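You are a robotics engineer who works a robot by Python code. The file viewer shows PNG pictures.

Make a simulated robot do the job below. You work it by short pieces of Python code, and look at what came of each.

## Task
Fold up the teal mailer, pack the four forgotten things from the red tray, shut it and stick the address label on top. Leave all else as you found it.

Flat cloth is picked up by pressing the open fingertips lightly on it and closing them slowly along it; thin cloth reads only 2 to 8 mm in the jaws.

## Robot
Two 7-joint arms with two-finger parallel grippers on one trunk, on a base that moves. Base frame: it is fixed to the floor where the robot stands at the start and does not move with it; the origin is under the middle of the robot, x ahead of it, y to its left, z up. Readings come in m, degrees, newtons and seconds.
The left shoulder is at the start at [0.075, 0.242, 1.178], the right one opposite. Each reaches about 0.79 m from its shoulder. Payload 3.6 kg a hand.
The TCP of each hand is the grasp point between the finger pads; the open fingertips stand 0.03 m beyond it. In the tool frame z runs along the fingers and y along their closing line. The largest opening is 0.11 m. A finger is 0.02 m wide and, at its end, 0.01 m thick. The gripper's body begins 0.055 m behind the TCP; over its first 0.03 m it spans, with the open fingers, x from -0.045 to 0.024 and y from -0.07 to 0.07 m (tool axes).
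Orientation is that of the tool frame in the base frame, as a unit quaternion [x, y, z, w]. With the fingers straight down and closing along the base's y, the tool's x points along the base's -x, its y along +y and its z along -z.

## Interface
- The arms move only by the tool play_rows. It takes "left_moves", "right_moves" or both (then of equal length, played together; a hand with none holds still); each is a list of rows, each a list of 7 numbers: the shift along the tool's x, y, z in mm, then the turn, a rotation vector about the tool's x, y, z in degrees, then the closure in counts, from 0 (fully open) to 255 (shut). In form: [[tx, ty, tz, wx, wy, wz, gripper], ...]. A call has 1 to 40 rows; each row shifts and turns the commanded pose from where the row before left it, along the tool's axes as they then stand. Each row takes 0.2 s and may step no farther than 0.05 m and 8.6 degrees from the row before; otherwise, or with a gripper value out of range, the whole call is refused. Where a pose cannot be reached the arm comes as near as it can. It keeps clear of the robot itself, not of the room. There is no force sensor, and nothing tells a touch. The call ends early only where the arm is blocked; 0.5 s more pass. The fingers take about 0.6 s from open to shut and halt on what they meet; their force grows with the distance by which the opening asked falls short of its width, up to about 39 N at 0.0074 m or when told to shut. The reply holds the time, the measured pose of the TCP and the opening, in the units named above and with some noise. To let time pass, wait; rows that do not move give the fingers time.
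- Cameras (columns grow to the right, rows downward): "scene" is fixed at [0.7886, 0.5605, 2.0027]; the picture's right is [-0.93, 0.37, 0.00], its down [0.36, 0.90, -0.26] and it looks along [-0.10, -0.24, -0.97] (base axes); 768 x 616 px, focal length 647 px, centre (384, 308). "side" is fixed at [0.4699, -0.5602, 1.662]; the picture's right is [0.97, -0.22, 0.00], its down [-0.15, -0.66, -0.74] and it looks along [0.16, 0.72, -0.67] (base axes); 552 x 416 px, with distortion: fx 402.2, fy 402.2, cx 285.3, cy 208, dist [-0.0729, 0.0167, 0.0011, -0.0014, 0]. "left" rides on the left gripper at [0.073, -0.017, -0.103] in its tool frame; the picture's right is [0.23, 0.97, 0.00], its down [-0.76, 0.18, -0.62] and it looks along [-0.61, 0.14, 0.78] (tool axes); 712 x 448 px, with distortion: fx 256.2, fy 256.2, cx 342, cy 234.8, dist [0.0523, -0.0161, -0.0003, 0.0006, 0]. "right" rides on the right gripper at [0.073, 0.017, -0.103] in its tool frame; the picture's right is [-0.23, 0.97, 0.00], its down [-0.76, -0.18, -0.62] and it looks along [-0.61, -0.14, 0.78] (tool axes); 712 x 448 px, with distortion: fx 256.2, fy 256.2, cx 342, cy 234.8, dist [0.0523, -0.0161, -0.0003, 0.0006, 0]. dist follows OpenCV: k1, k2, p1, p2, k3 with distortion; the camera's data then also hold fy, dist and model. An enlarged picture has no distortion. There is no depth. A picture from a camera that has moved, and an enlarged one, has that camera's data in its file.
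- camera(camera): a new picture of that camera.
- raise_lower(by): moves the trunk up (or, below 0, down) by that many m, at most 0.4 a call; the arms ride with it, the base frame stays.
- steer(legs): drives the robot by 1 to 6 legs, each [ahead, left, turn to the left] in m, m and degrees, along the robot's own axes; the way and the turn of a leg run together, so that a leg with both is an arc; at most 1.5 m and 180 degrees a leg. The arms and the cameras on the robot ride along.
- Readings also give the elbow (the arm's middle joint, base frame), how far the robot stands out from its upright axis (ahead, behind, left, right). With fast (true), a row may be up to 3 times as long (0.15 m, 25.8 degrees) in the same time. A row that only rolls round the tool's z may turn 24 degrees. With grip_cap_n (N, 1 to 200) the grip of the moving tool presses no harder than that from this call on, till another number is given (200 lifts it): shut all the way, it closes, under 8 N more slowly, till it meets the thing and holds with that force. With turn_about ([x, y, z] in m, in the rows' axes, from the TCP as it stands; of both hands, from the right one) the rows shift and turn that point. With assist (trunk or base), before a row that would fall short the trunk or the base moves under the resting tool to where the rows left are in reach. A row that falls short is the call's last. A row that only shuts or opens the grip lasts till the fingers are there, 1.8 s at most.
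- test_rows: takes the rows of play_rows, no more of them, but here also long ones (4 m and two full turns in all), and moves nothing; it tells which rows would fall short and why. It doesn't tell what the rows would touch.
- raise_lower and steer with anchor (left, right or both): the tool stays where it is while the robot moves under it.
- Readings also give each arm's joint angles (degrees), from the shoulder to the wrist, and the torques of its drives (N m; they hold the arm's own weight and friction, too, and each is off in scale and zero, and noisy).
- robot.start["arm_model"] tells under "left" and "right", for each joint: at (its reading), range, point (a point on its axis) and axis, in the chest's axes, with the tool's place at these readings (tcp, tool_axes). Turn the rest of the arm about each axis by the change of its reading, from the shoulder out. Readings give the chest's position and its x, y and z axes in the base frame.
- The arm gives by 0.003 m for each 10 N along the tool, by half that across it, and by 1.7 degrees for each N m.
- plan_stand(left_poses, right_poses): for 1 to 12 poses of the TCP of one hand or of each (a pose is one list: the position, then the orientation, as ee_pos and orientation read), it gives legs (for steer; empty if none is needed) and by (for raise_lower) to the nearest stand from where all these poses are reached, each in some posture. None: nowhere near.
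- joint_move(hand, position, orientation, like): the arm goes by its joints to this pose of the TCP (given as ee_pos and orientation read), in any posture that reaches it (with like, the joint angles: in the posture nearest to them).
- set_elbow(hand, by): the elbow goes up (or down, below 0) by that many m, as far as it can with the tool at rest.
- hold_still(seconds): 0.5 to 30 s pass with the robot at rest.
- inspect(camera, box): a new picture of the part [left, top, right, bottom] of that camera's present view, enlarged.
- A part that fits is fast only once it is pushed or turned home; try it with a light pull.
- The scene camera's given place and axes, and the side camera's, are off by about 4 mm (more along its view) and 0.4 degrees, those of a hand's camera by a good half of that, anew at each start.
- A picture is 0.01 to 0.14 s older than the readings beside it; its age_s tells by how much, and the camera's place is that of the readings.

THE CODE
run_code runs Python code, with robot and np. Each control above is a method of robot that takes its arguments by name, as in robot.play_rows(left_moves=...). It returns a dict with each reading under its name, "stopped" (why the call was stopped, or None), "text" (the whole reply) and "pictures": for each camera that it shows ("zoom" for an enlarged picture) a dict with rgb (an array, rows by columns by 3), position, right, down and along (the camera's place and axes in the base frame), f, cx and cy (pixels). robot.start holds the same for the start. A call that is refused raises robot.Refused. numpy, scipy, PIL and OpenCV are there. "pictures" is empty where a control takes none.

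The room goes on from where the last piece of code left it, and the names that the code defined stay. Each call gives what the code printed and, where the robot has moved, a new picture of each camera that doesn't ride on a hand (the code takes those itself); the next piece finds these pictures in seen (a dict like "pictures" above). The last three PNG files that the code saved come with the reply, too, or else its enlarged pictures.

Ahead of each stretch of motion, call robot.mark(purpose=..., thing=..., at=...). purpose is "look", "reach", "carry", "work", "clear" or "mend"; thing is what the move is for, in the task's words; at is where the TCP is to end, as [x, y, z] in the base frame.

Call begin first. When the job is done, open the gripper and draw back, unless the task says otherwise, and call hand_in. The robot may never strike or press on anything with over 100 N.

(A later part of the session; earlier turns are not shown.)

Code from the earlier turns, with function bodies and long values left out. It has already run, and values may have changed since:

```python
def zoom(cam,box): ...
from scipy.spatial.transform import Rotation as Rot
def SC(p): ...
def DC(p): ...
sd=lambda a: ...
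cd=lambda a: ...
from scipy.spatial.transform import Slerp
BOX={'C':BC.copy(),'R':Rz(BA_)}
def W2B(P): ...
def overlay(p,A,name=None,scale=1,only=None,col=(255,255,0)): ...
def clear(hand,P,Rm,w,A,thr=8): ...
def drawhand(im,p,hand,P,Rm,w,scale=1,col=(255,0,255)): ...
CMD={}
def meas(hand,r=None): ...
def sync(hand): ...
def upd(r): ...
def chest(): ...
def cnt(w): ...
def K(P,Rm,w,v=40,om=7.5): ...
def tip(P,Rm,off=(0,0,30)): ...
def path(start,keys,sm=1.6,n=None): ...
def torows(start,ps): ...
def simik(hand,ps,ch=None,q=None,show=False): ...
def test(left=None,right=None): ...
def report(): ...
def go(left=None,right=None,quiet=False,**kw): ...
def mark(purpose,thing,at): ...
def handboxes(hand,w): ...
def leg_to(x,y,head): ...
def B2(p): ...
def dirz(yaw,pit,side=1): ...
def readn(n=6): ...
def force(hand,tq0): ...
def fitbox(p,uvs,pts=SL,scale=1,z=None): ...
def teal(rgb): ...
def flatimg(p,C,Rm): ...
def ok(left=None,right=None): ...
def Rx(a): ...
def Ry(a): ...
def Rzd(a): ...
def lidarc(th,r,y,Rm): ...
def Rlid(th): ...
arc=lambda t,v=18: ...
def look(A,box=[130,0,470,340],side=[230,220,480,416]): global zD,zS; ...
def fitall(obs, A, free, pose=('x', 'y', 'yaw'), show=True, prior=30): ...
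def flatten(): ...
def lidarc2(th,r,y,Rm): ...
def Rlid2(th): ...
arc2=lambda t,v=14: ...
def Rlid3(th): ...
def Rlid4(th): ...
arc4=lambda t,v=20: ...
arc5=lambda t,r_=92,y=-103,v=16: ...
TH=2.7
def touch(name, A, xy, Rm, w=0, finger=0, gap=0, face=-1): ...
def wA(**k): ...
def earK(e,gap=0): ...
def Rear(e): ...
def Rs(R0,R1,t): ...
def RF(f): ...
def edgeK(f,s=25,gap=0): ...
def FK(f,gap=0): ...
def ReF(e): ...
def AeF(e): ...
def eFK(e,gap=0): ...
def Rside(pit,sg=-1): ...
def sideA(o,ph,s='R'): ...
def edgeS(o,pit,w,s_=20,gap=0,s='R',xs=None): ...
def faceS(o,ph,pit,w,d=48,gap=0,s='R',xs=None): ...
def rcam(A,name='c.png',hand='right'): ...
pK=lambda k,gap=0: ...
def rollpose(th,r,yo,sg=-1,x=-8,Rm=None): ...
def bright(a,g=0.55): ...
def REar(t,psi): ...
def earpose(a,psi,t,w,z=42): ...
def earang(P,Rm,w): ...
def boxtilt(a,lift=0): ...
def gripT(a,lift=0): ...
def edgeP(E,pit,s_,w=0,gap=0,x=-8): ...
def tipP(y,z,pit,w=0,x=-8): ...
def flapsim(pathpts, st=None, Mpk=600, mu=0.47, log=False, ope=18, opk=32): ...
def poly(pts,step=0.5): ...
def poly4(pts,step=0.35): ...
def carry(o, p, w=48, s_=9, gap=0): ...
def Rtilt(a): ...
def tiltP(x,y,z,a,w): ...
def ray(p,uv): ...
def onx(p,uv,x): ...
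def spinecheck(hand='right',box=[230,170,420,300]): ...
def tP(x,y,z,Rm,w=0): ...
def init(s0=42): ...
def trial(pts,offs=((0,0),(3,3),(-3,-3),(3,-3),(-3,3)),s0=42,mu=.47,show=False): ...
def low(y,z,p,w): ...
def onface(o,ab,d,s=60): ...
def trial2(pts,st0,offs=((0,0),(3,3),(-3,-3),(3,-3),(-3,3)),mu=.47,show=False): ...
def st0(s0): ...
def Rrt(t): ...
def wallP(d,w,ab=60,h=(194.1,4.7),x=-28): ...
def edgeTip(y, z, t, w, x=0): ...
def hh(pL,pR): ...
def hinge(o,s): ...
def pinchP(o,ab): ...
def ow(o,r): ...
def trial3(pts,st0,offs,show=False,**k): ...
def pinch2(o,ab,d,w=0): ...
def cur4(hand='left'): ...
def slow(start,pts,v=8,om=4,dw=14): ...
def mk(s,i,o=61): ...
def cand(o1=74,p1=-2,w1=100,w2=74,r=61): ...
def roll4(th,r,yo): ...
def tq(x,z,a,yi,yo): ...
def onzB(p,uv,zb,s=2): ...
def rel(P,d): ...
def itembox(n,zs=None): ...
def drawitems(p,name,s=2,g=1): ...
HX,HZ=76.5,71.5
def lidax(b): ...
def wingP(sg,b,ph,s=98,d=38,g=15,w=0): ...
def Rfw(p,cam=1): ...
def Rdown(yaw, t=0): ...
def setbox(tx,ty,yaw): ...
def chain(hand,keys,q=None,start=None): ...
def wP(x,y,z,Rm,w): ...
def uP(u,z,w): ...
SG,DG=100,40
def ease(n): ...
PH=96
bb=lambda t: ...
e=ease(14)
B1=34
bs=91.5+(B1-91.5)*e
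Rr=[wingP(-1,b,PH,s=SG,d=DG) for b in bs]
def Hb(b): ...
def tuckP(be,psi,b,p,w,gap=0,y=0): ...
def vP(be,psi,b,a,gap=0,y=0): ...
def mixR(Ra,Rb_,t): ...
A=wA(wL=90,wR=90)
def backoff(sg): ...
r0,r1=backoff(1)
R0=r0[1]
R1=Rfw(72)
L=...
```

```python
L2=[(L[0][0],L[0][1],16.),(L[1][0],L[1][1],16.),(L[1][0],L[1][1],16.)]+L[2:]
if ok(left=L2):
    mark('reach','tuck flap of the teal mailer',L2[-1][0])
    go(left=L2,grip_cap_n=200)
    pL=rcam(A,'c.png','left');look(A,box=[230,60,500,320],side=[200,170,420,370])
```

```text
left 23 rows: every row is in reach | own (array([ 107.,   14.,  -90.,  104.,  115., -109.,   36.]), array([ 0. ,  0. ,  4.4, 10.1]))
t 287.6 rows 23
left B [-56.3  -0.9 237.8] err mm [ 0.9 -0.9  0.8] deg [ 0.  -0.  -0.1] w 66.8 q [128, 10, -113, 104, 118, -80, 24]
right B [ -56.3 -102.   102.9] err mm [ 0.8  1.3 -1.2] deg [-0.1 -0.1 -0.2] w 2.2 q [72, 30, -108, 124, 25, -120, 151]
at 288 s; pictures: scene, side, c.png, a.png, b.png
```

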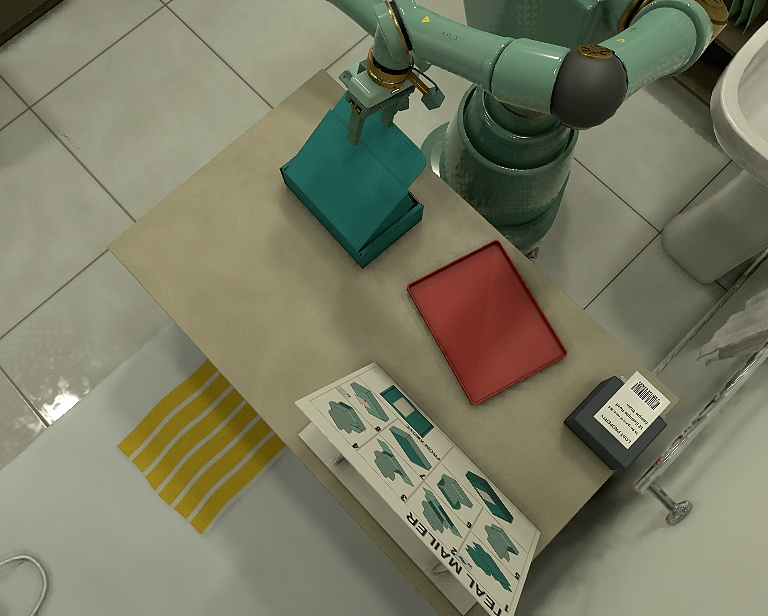

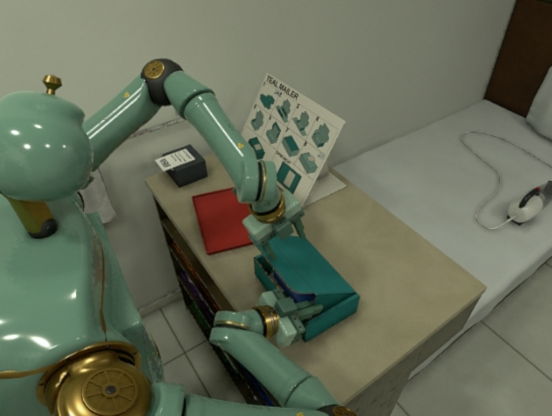

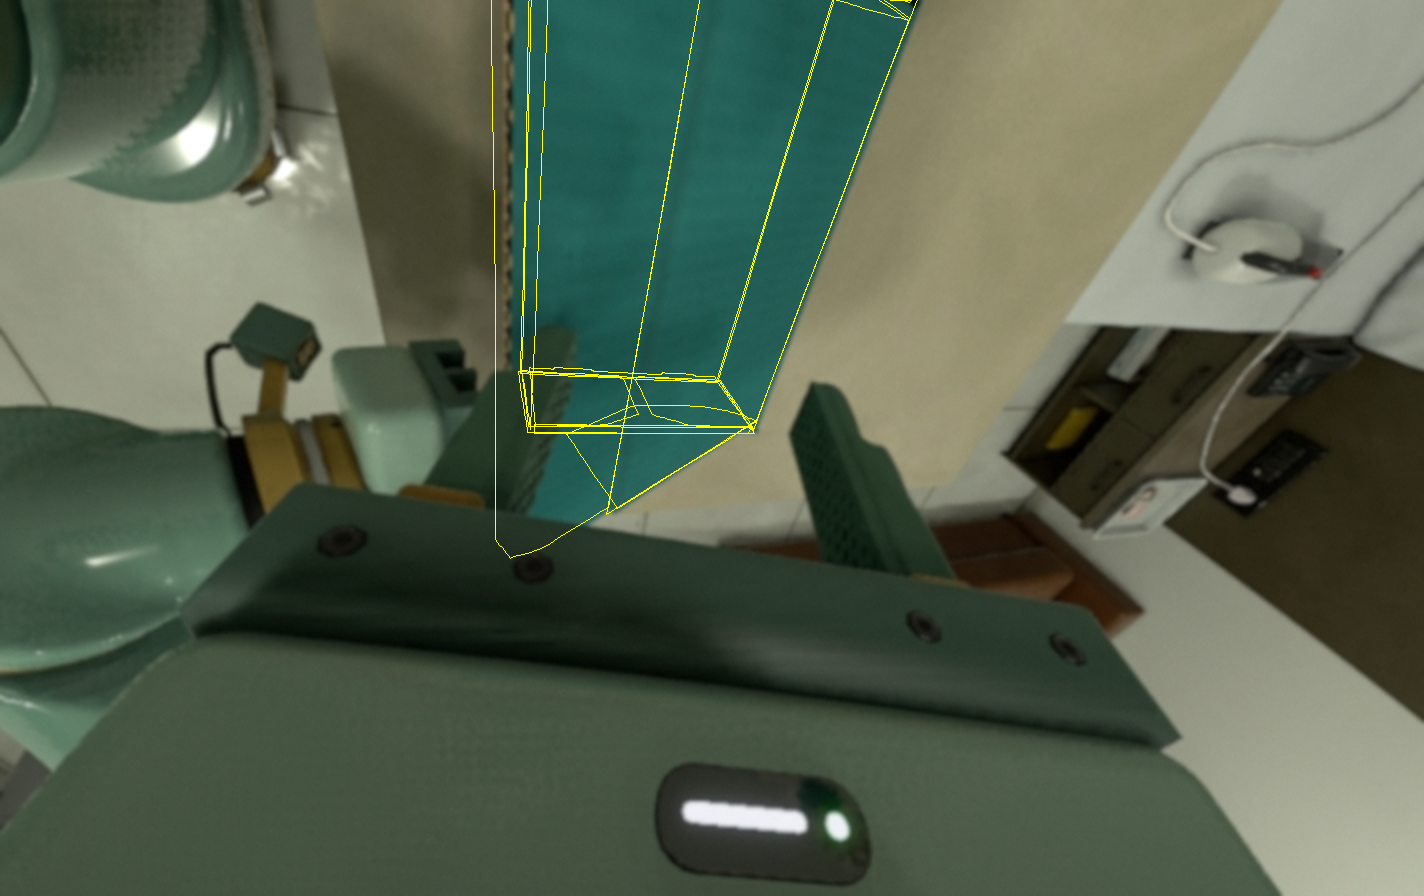

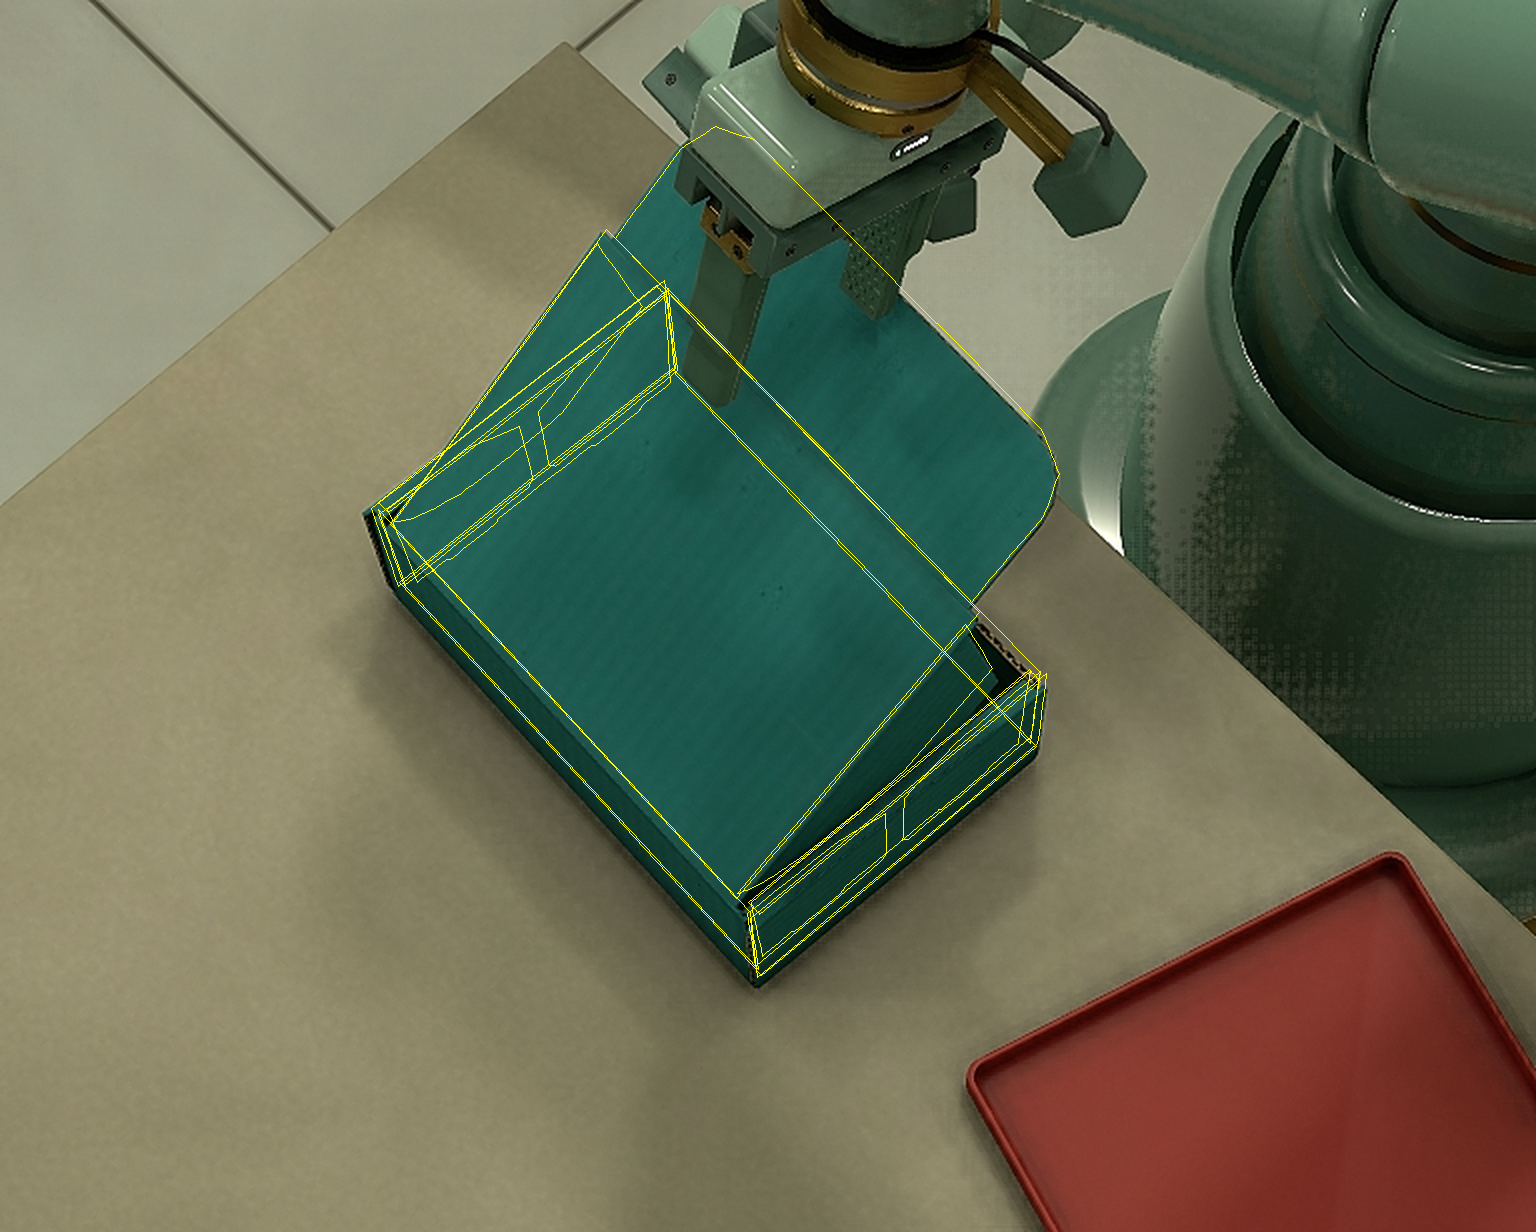

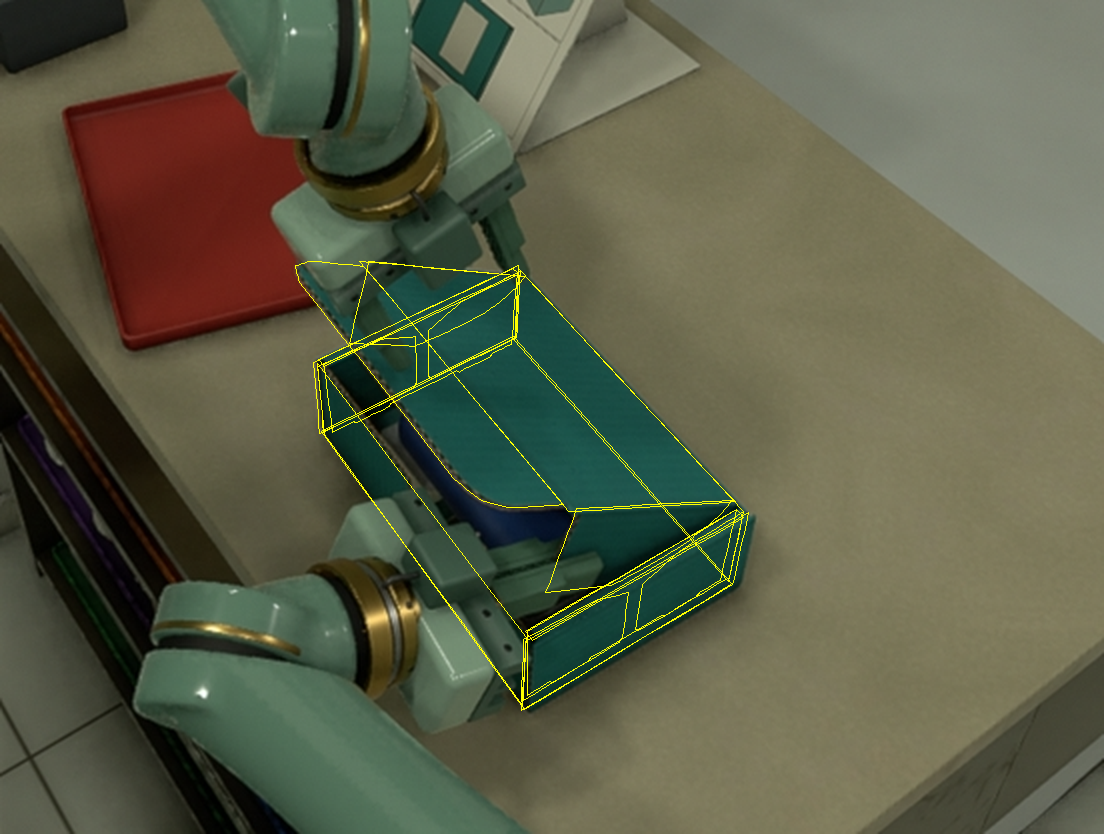

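```python
r0,r1=backoff(-1);R0=r0[1];R1=Rrt(9)
Rr=path(CMD['right'],[K(*r0,3,3),K(*r1,16),K(*tP(-56,-142,112,mixR(R0,R1,.16),16),24),K(*tP(-10,-160,118,mixR(R0,R1,.55),20),34),K(*tP(14,-142,108,mixR(R0,R1,.9),70),30),K(*tP(17,-126,92,R1,90),14)],sm=1.5)
Rr=[(Rr[0][0],Rr[0][1],16.),(Rr[1][0],Rr[1][1],16.),(Rr[1][0],Rr[1][1],16.)]+Rr[2:]
for p in Rr: print(W2B(p[0]).round(),round(p[2]),clear('right',*p,A,10),clear('right',*p,wA(lid=wA()['lid']-3),6),hh(CMD['left'],p))
print(ok(right=Rr))
```

```text
[ -57. -104.  104.] 16 ['wR/f- 5'] ['wR/f- 5'] 56
[ -58. -106.  104.] 16 ['wR/f+ 7'] [] 59
[ -58. -106.  104.] 16 ['wR/f+ 7'] [] 59
[ -65. -108.  107.] 16 ['wR/f+ 6'] ['wR/f+ 6'] 61
[ -79. -109.  111.] 16 ['wR/f+ 5'] ['wR/f+ 5'] 64
[ -90. -112.  116.] 16 ['wR/f+ 8'] [] 70
[ -90. -123.  120.] 16 ['wR/f+ 10'] [] 78
[ -85. -138.  124.] 16 [] [] 88
[ -77. -148.  127.] 16 [] [] 96
[ -67. -153.  130.] 17 [] [] 99
[ -57. -157.  133.] 18 [] [] 103
[ -48. -161.  135.] 18 [] [] 108
[ -38. -165.  138.] 19 [] [] 114
[ -28. -168.  140.] 21 [] [] 117
[ -20. -167.  141.] 28 [] [] 115
[ -13. -163.  140.] 37 [] [] 111
[  -6. -159.  139.] 47 [] [] 107
[   1. -155.  138.] 57 [] [] 103
[   8. -150.  137.] 66 [] [] 97
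[  13. -143.  132.] 77 [] [] 89
[  16. -134.  124.] 86 [] [] 82
[  17. -131.  122.] 90 ['wR/f+ 10'] [] 79
right 22 rows: every row is in reach | own (array([ 87.,  29., -85.,  83., 116., -98.,  -8.]), array([ 0. ,  0. ,  7.1, 12.2]))
True
at 288 s; pictures: scene, side
```

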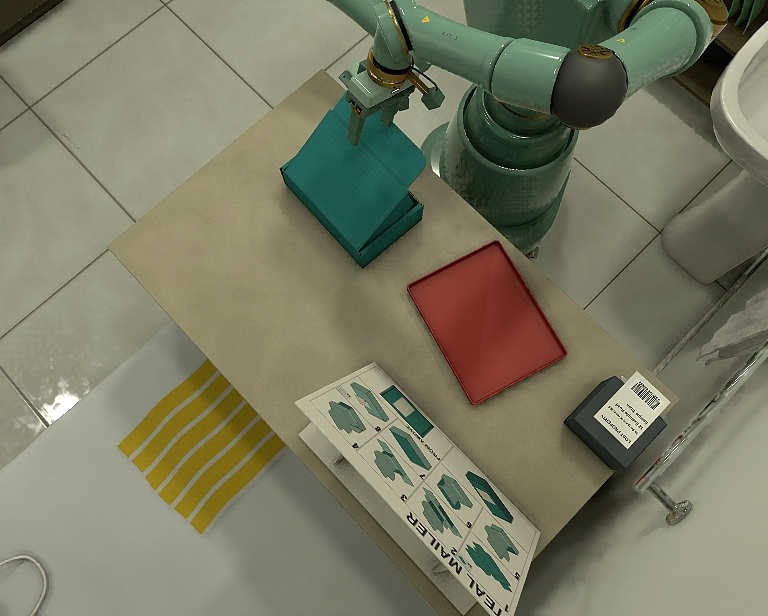

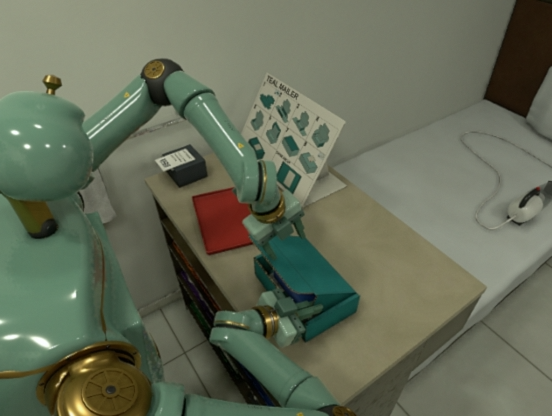

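```python
mark('reach','right wall of the teal mailer, to hold it down',tP(17,-124,70,R1,90)[0])
go(right=Rr,grip_cap_n=200)
pL=rcam(A,'a.png','left');pR=rcam(A,'b.png','right');zS=SC(zoom('scene',[230,60,500,320]));overlay(zS,A,'c.png',2)
```

```text
t 292.5 rows 22
left B [-56.   -1.1 238.1] err mm [ 1.1 -1.1  1.1] deg [ 0.  -0.  -0.1] w 66.7 q [128, 9, -114, 104, 119, -78, 23]
right B [  17.1 -130.2  121.5] err mm [ 0.1  0.5 -0.1] deg [ 0.1 -0.1 -0.5] w 89.8 q [108, 26, -118, 84, 128, -71, -20]
at 292 s; pictures: scene, side, a.png, b.png, c.png
```

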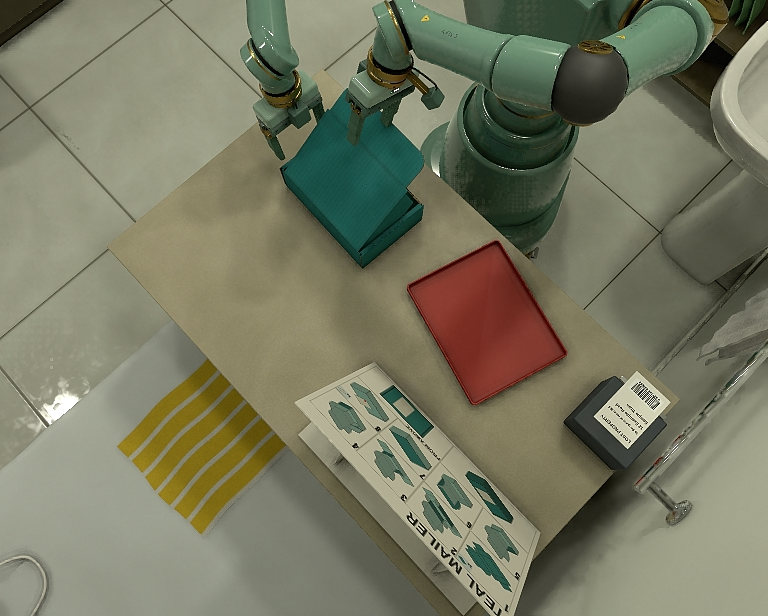

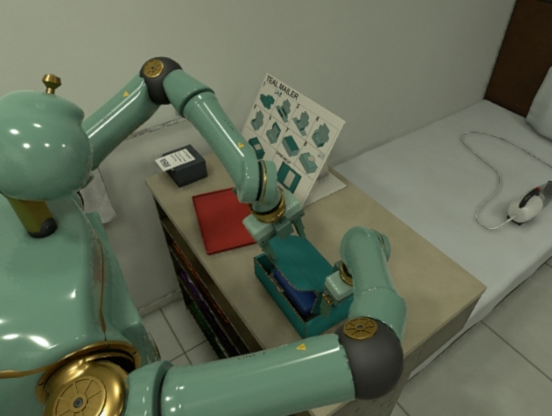

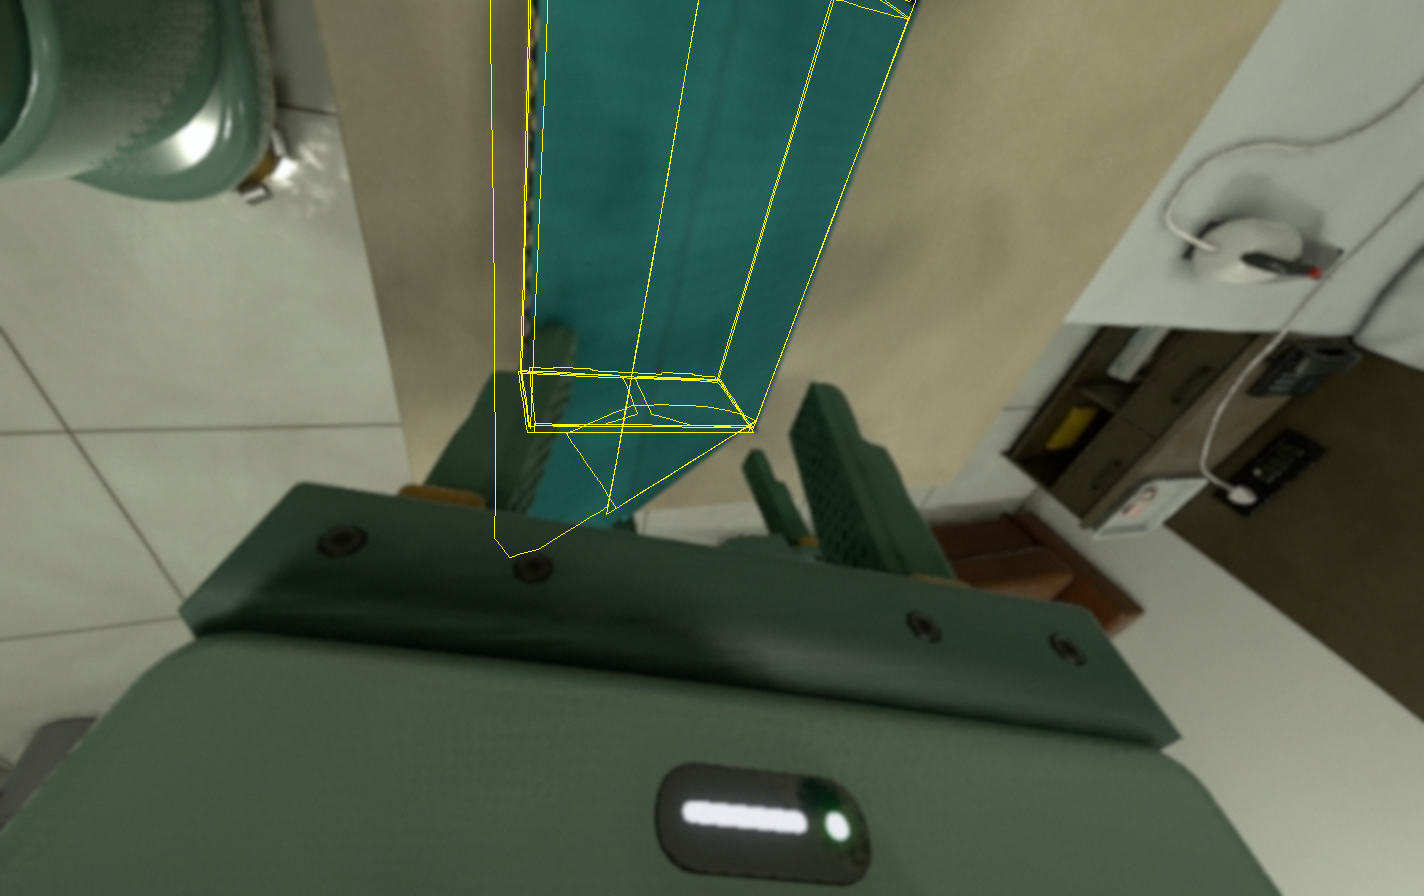

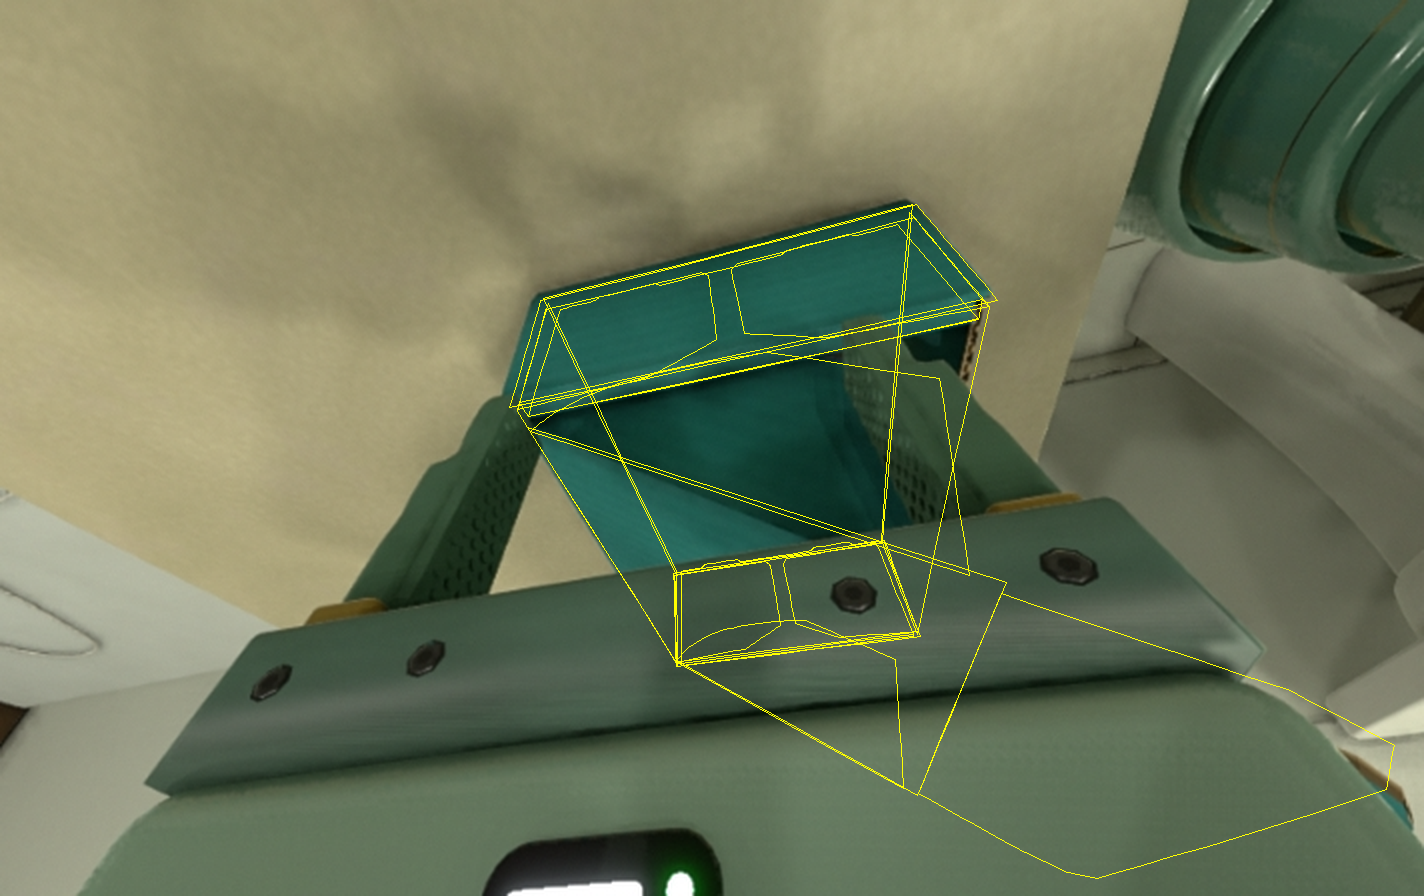

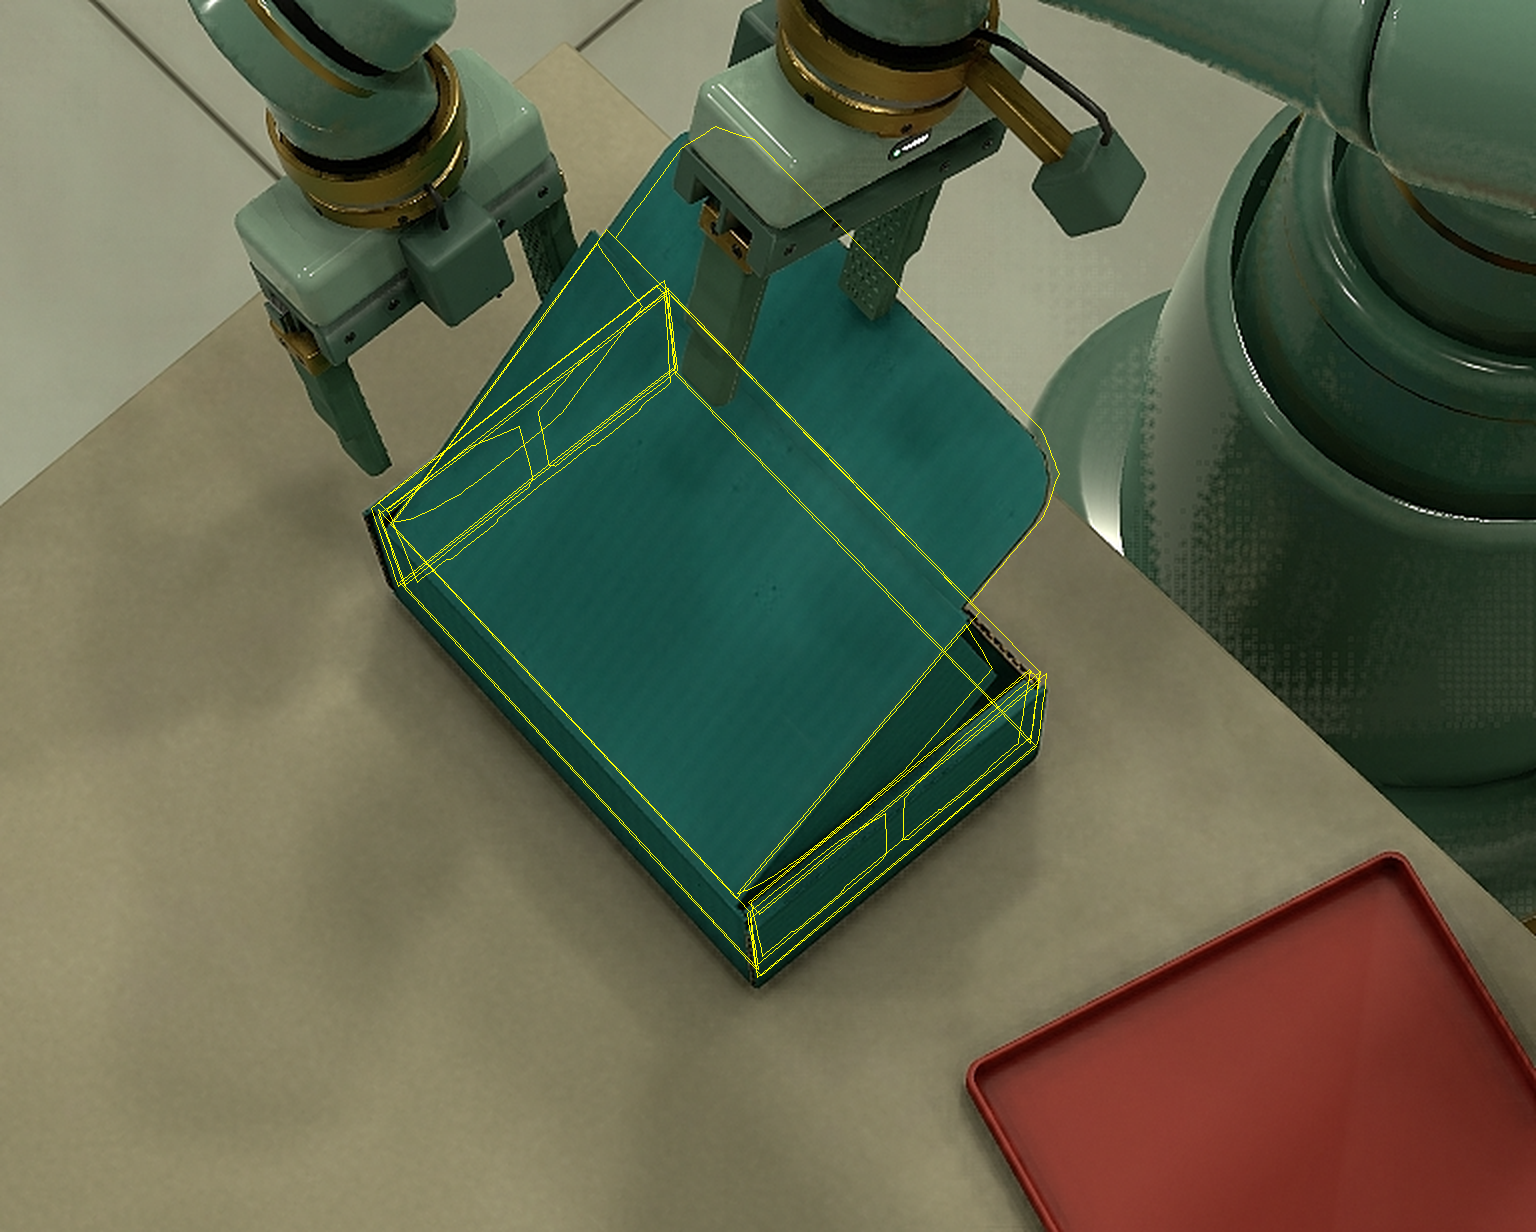

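```python
zD=DC(zoom('side',[230,210,390,350]))
obs=[(pR,2,'oR',(76.5,-118,-2.7),(535,295)),(pR,2,'oR',(-76.5,-118,-2.7),(911,200)),(pR,2,'oR',(-76.5,-189.5,-2.7),(996,297)),
(zS,2,'oR',(76.5,-189.5,-2.7),(364,514)),(zS,2,'oL',(76.5,118,-2.7),(757,989)),(zS,2,'oL',(-76.5,189.5,-2.7),(1046,683)),(zS,2,'oL',(-76.5,118,-2.7),(1036,753)),
(zS,2,'lid',(297.5,-107,-2.7),(592,232)),(zS,2,'lid',(297.5,107,-2.7),(963,611))]
A=fitall(obs,wA(lid=53.5),['lid'])
def circ(p,uv,R_,yb=None):
    o,d=ray(p,(np.array(uv,float)+.5)/2-.5);ob=W2B(o);db=BOX['R'].T@d
    f=lambda t:np.hypot(ob[0]+t*db[0]-HX,ob[2]+t*db[2]-HZ)-R_
    ts=np.linspace(40,400,3601);i=np.argmax(np.array([f(t) for t in ts])<0);q=ob+ts[i]*db
    return q.round(1),round(np.degrees(np.arctan2(q[2]-HZ,HX-q[0])),1)
for uv in ((738,0),(700,185),(663,365)): print('crease',circ(pL,uv,149.5))
for uv in ((539,0),(535,170),(531,320)): print('edge',circ(pL,uv,214))
print('Fo',W2B(meas('left')[0]+meas('left')[1]@np.array([0,-43.4,30])/1000),W2B(meas('left')[0]+meas('left')[1]@np.array([0,43.4,30])/1000))
overlay(pL,A,'a.png',2,only=['tuck','lid']);overlay(zD,A,'b.png',2);overlay(pR,A,'c.png',2);report()
```

```text
pose {'x': 1.9, 'y': 0.7, 'yaw': -0.2} {'K': 89.5, 'wR': 90.0, 'lid': 54.0, 'eKL': 90.0, 'eKR': 90.0, 'F': 89.5, 'eFL': 90.0, 'eFR': 90.0, 'oR': 90.0, 'sR': 88.0, 'iR': 92.0, 'oL': 90.0, 'sL': 88.0, 'iL': 92.0, 'wL': 90.0} T [0.163  0.2692 0.803 ] yaw 19.6 
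res [[3.0, -1.0], [-3.0, 0.0], [-8.0, -2.0], [3.0, -10.0], [3.0, -6.0], [-1.0, 1.0], [-0.0, 1.0], [-1.0, -2.0], [2.0, 6.0]]
crease (array([-42.3,  90.2, 162.2]), np.float64(37.4))
crease (array([-41.8,  46.3, 162.8]), np.float64(37.7))
crease (array([-41. , -16.7, 163.9]), np.float64(38.2))
edge (array([-95.7,  77.1, 198.4]), np.float64(36.4))
edge (array([-95.2,  48.6, 199.1]), np.float64(36.6))
edge (array([-94.6,  13.7, 199.9]), np.float64(36.9))
Fo [-90.0205  -1.3282 196.1519] [ -7.4731  -1.2379 222.9877]
left B [-58.   -1.3 238.1] err mm [ 1.2 -1.1  1.1] deg [ 0.  -0.  -0.1] w 66.7 q [128, 9, -114, 104, 119, -78, 23]
right B [  15.5 -130.2  121.5] err mm [ 0.1  0.5 -0.1] deg [ 0.1 -0.1 -0.5] w 89.8 q [108, 26, -118, 84, 128, -71, -20]
at 292 s; pictures: a.png, b.png, c.png
```

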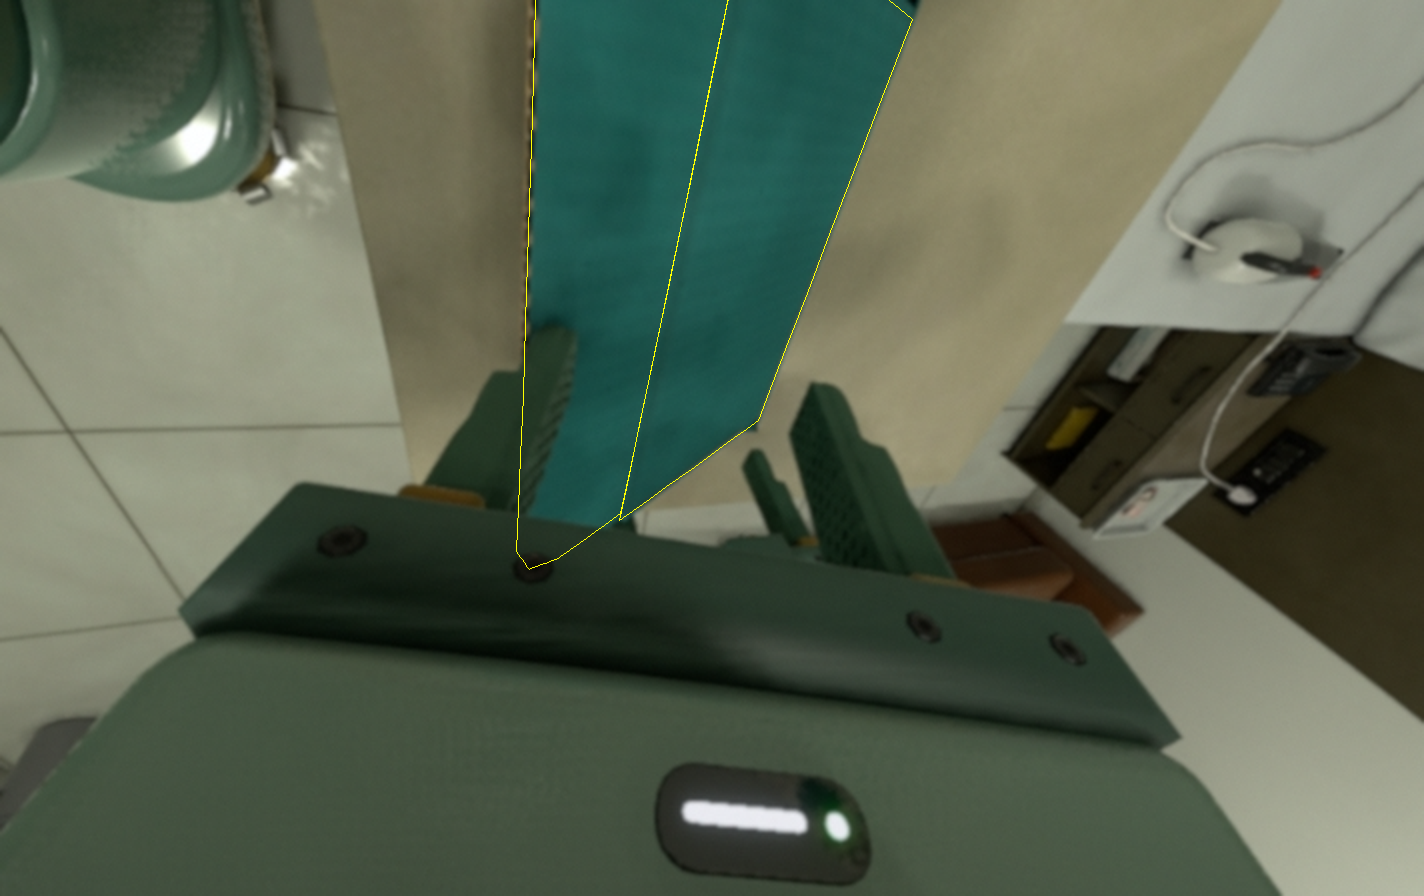

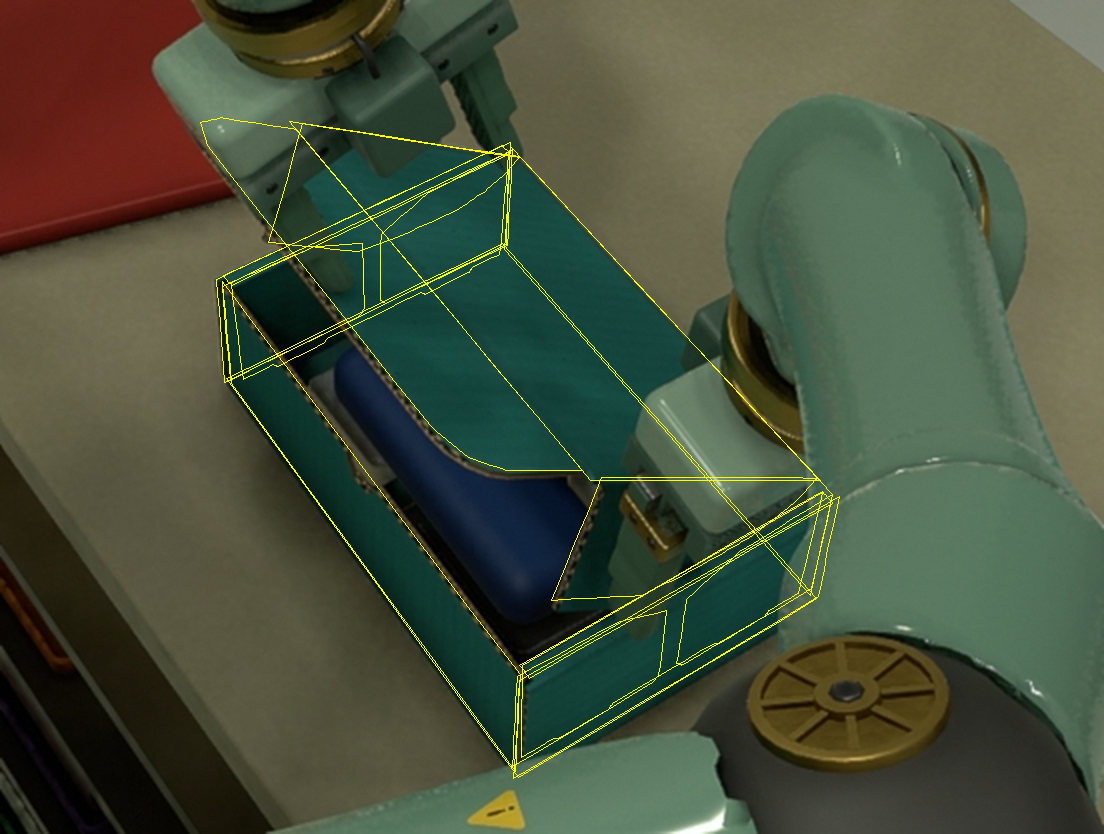

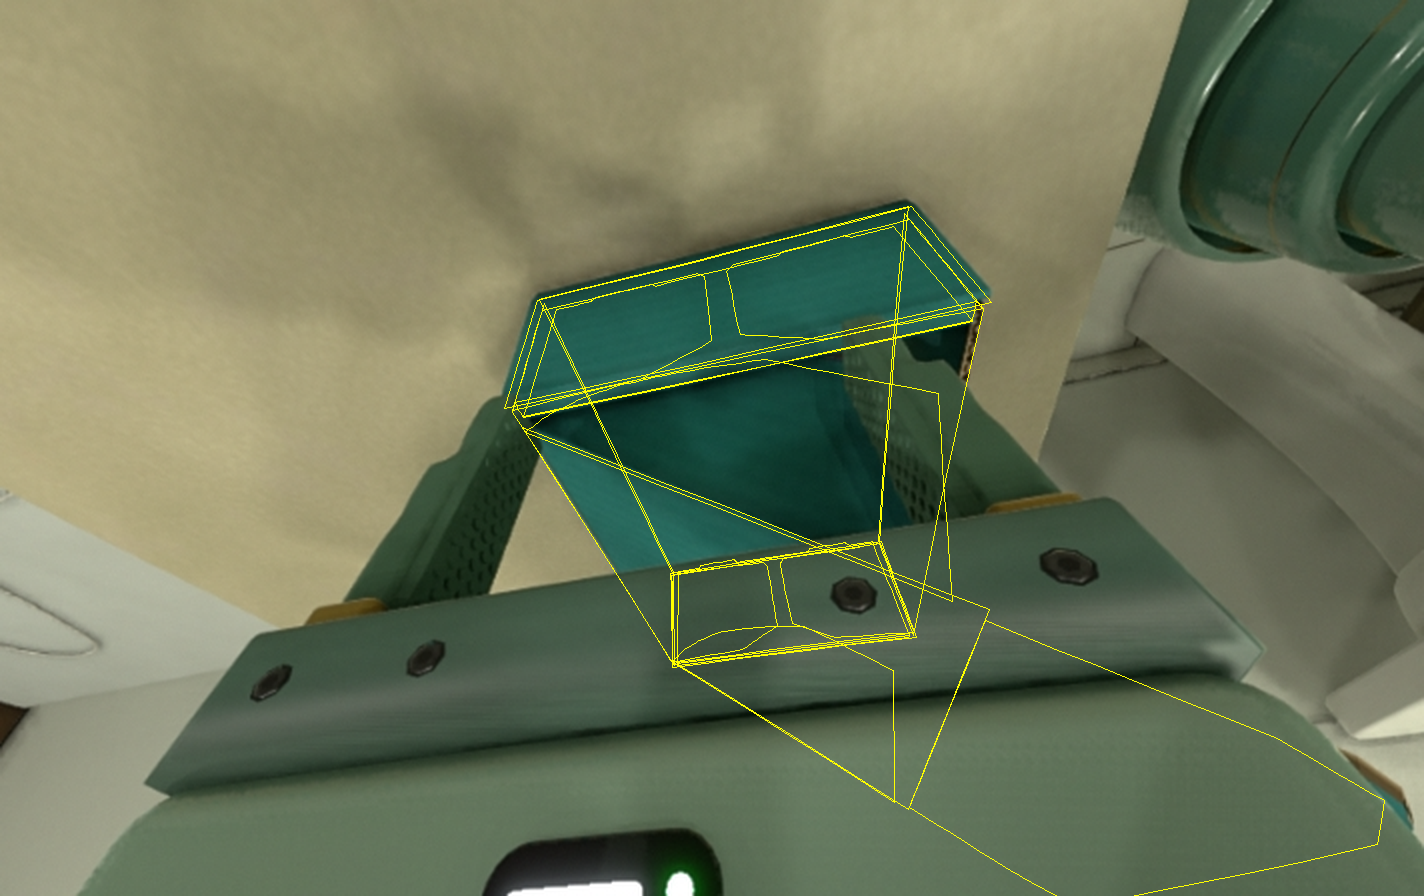

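```python
sync('right')
Rr=path(CMD['right'],[K(*tP(15,-124,78,Rrt(9),90),9),K(*tP(15,-124,63.5,Rrt(9),90),5)],sm=1.0)
P,Rm,w=CMD['left'];CMD['left']=(P+BOX['R']@np.array([.0006,-.0005,.0005]),Rm,w)
L=[CMD['left']]*len(Rr)+[tuckP(35.5,ps,58.5-1.5*ps/36,72,67) for ps in (4,11,19,27,33,36)]
for p in L[-6:]: print(W2B(p[0]).round(1),hh(p,Rr[-1]))
if ok(left=L,right=Rr):
    mark('work','tuck flap of the teal mailer',L[-1][0])
    go(left=L,right=Rr)
    A=wA(lid=180-35.5-89.5,tuck=36)
    pL=rcam(A,'a.png','left');zD=DC(zoom('side',[230,210,390,350]));overlay(zD,A,'b.png',2);zS=SC(zoom('scene',[230,60,500,320]));overlay(zS,A,'c.png',2)
```

```text
[-61.4  -0.  233.1] 82
[-64.8  -0.  226.8] 82
[-67.7  -0.  219.3] 83
[-69.5  -0.  211.4] 83
[-70.1  -0.  205.5] 83
[-70.1  -0.  202.5] 82
left 12 rows: every row is in reach | own (array([ 108.,   14.,  -98.,  107.,  109., -100.,   36.]), array([ 0. ,  0. , 33.8,  4.4]))
right 6 rows: every row is in reach | own (array([ 91.,  29., -95.,  82., 115., -87., -13.]), array([ 0.,  0., 35.,  6.]))
t 295.3 rows 12
left B [-72.1  -1.5 202.5] err mm [-2.  -1.5  0. ] deg [0.1 0.1 0.1] w 66.8 q [125, 8, -116, 106, 113, -75, 28]
right B [  14.6 -127.9   99.1] err mm [-0.4  0.8  6. ] deg [ 0.5 -0.1  0.1] w 89.7 q [105, 25, -118, 82, 126, -70, -22]
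at 295 s; pictures: scene, side, a.png, b.png, c.png
```

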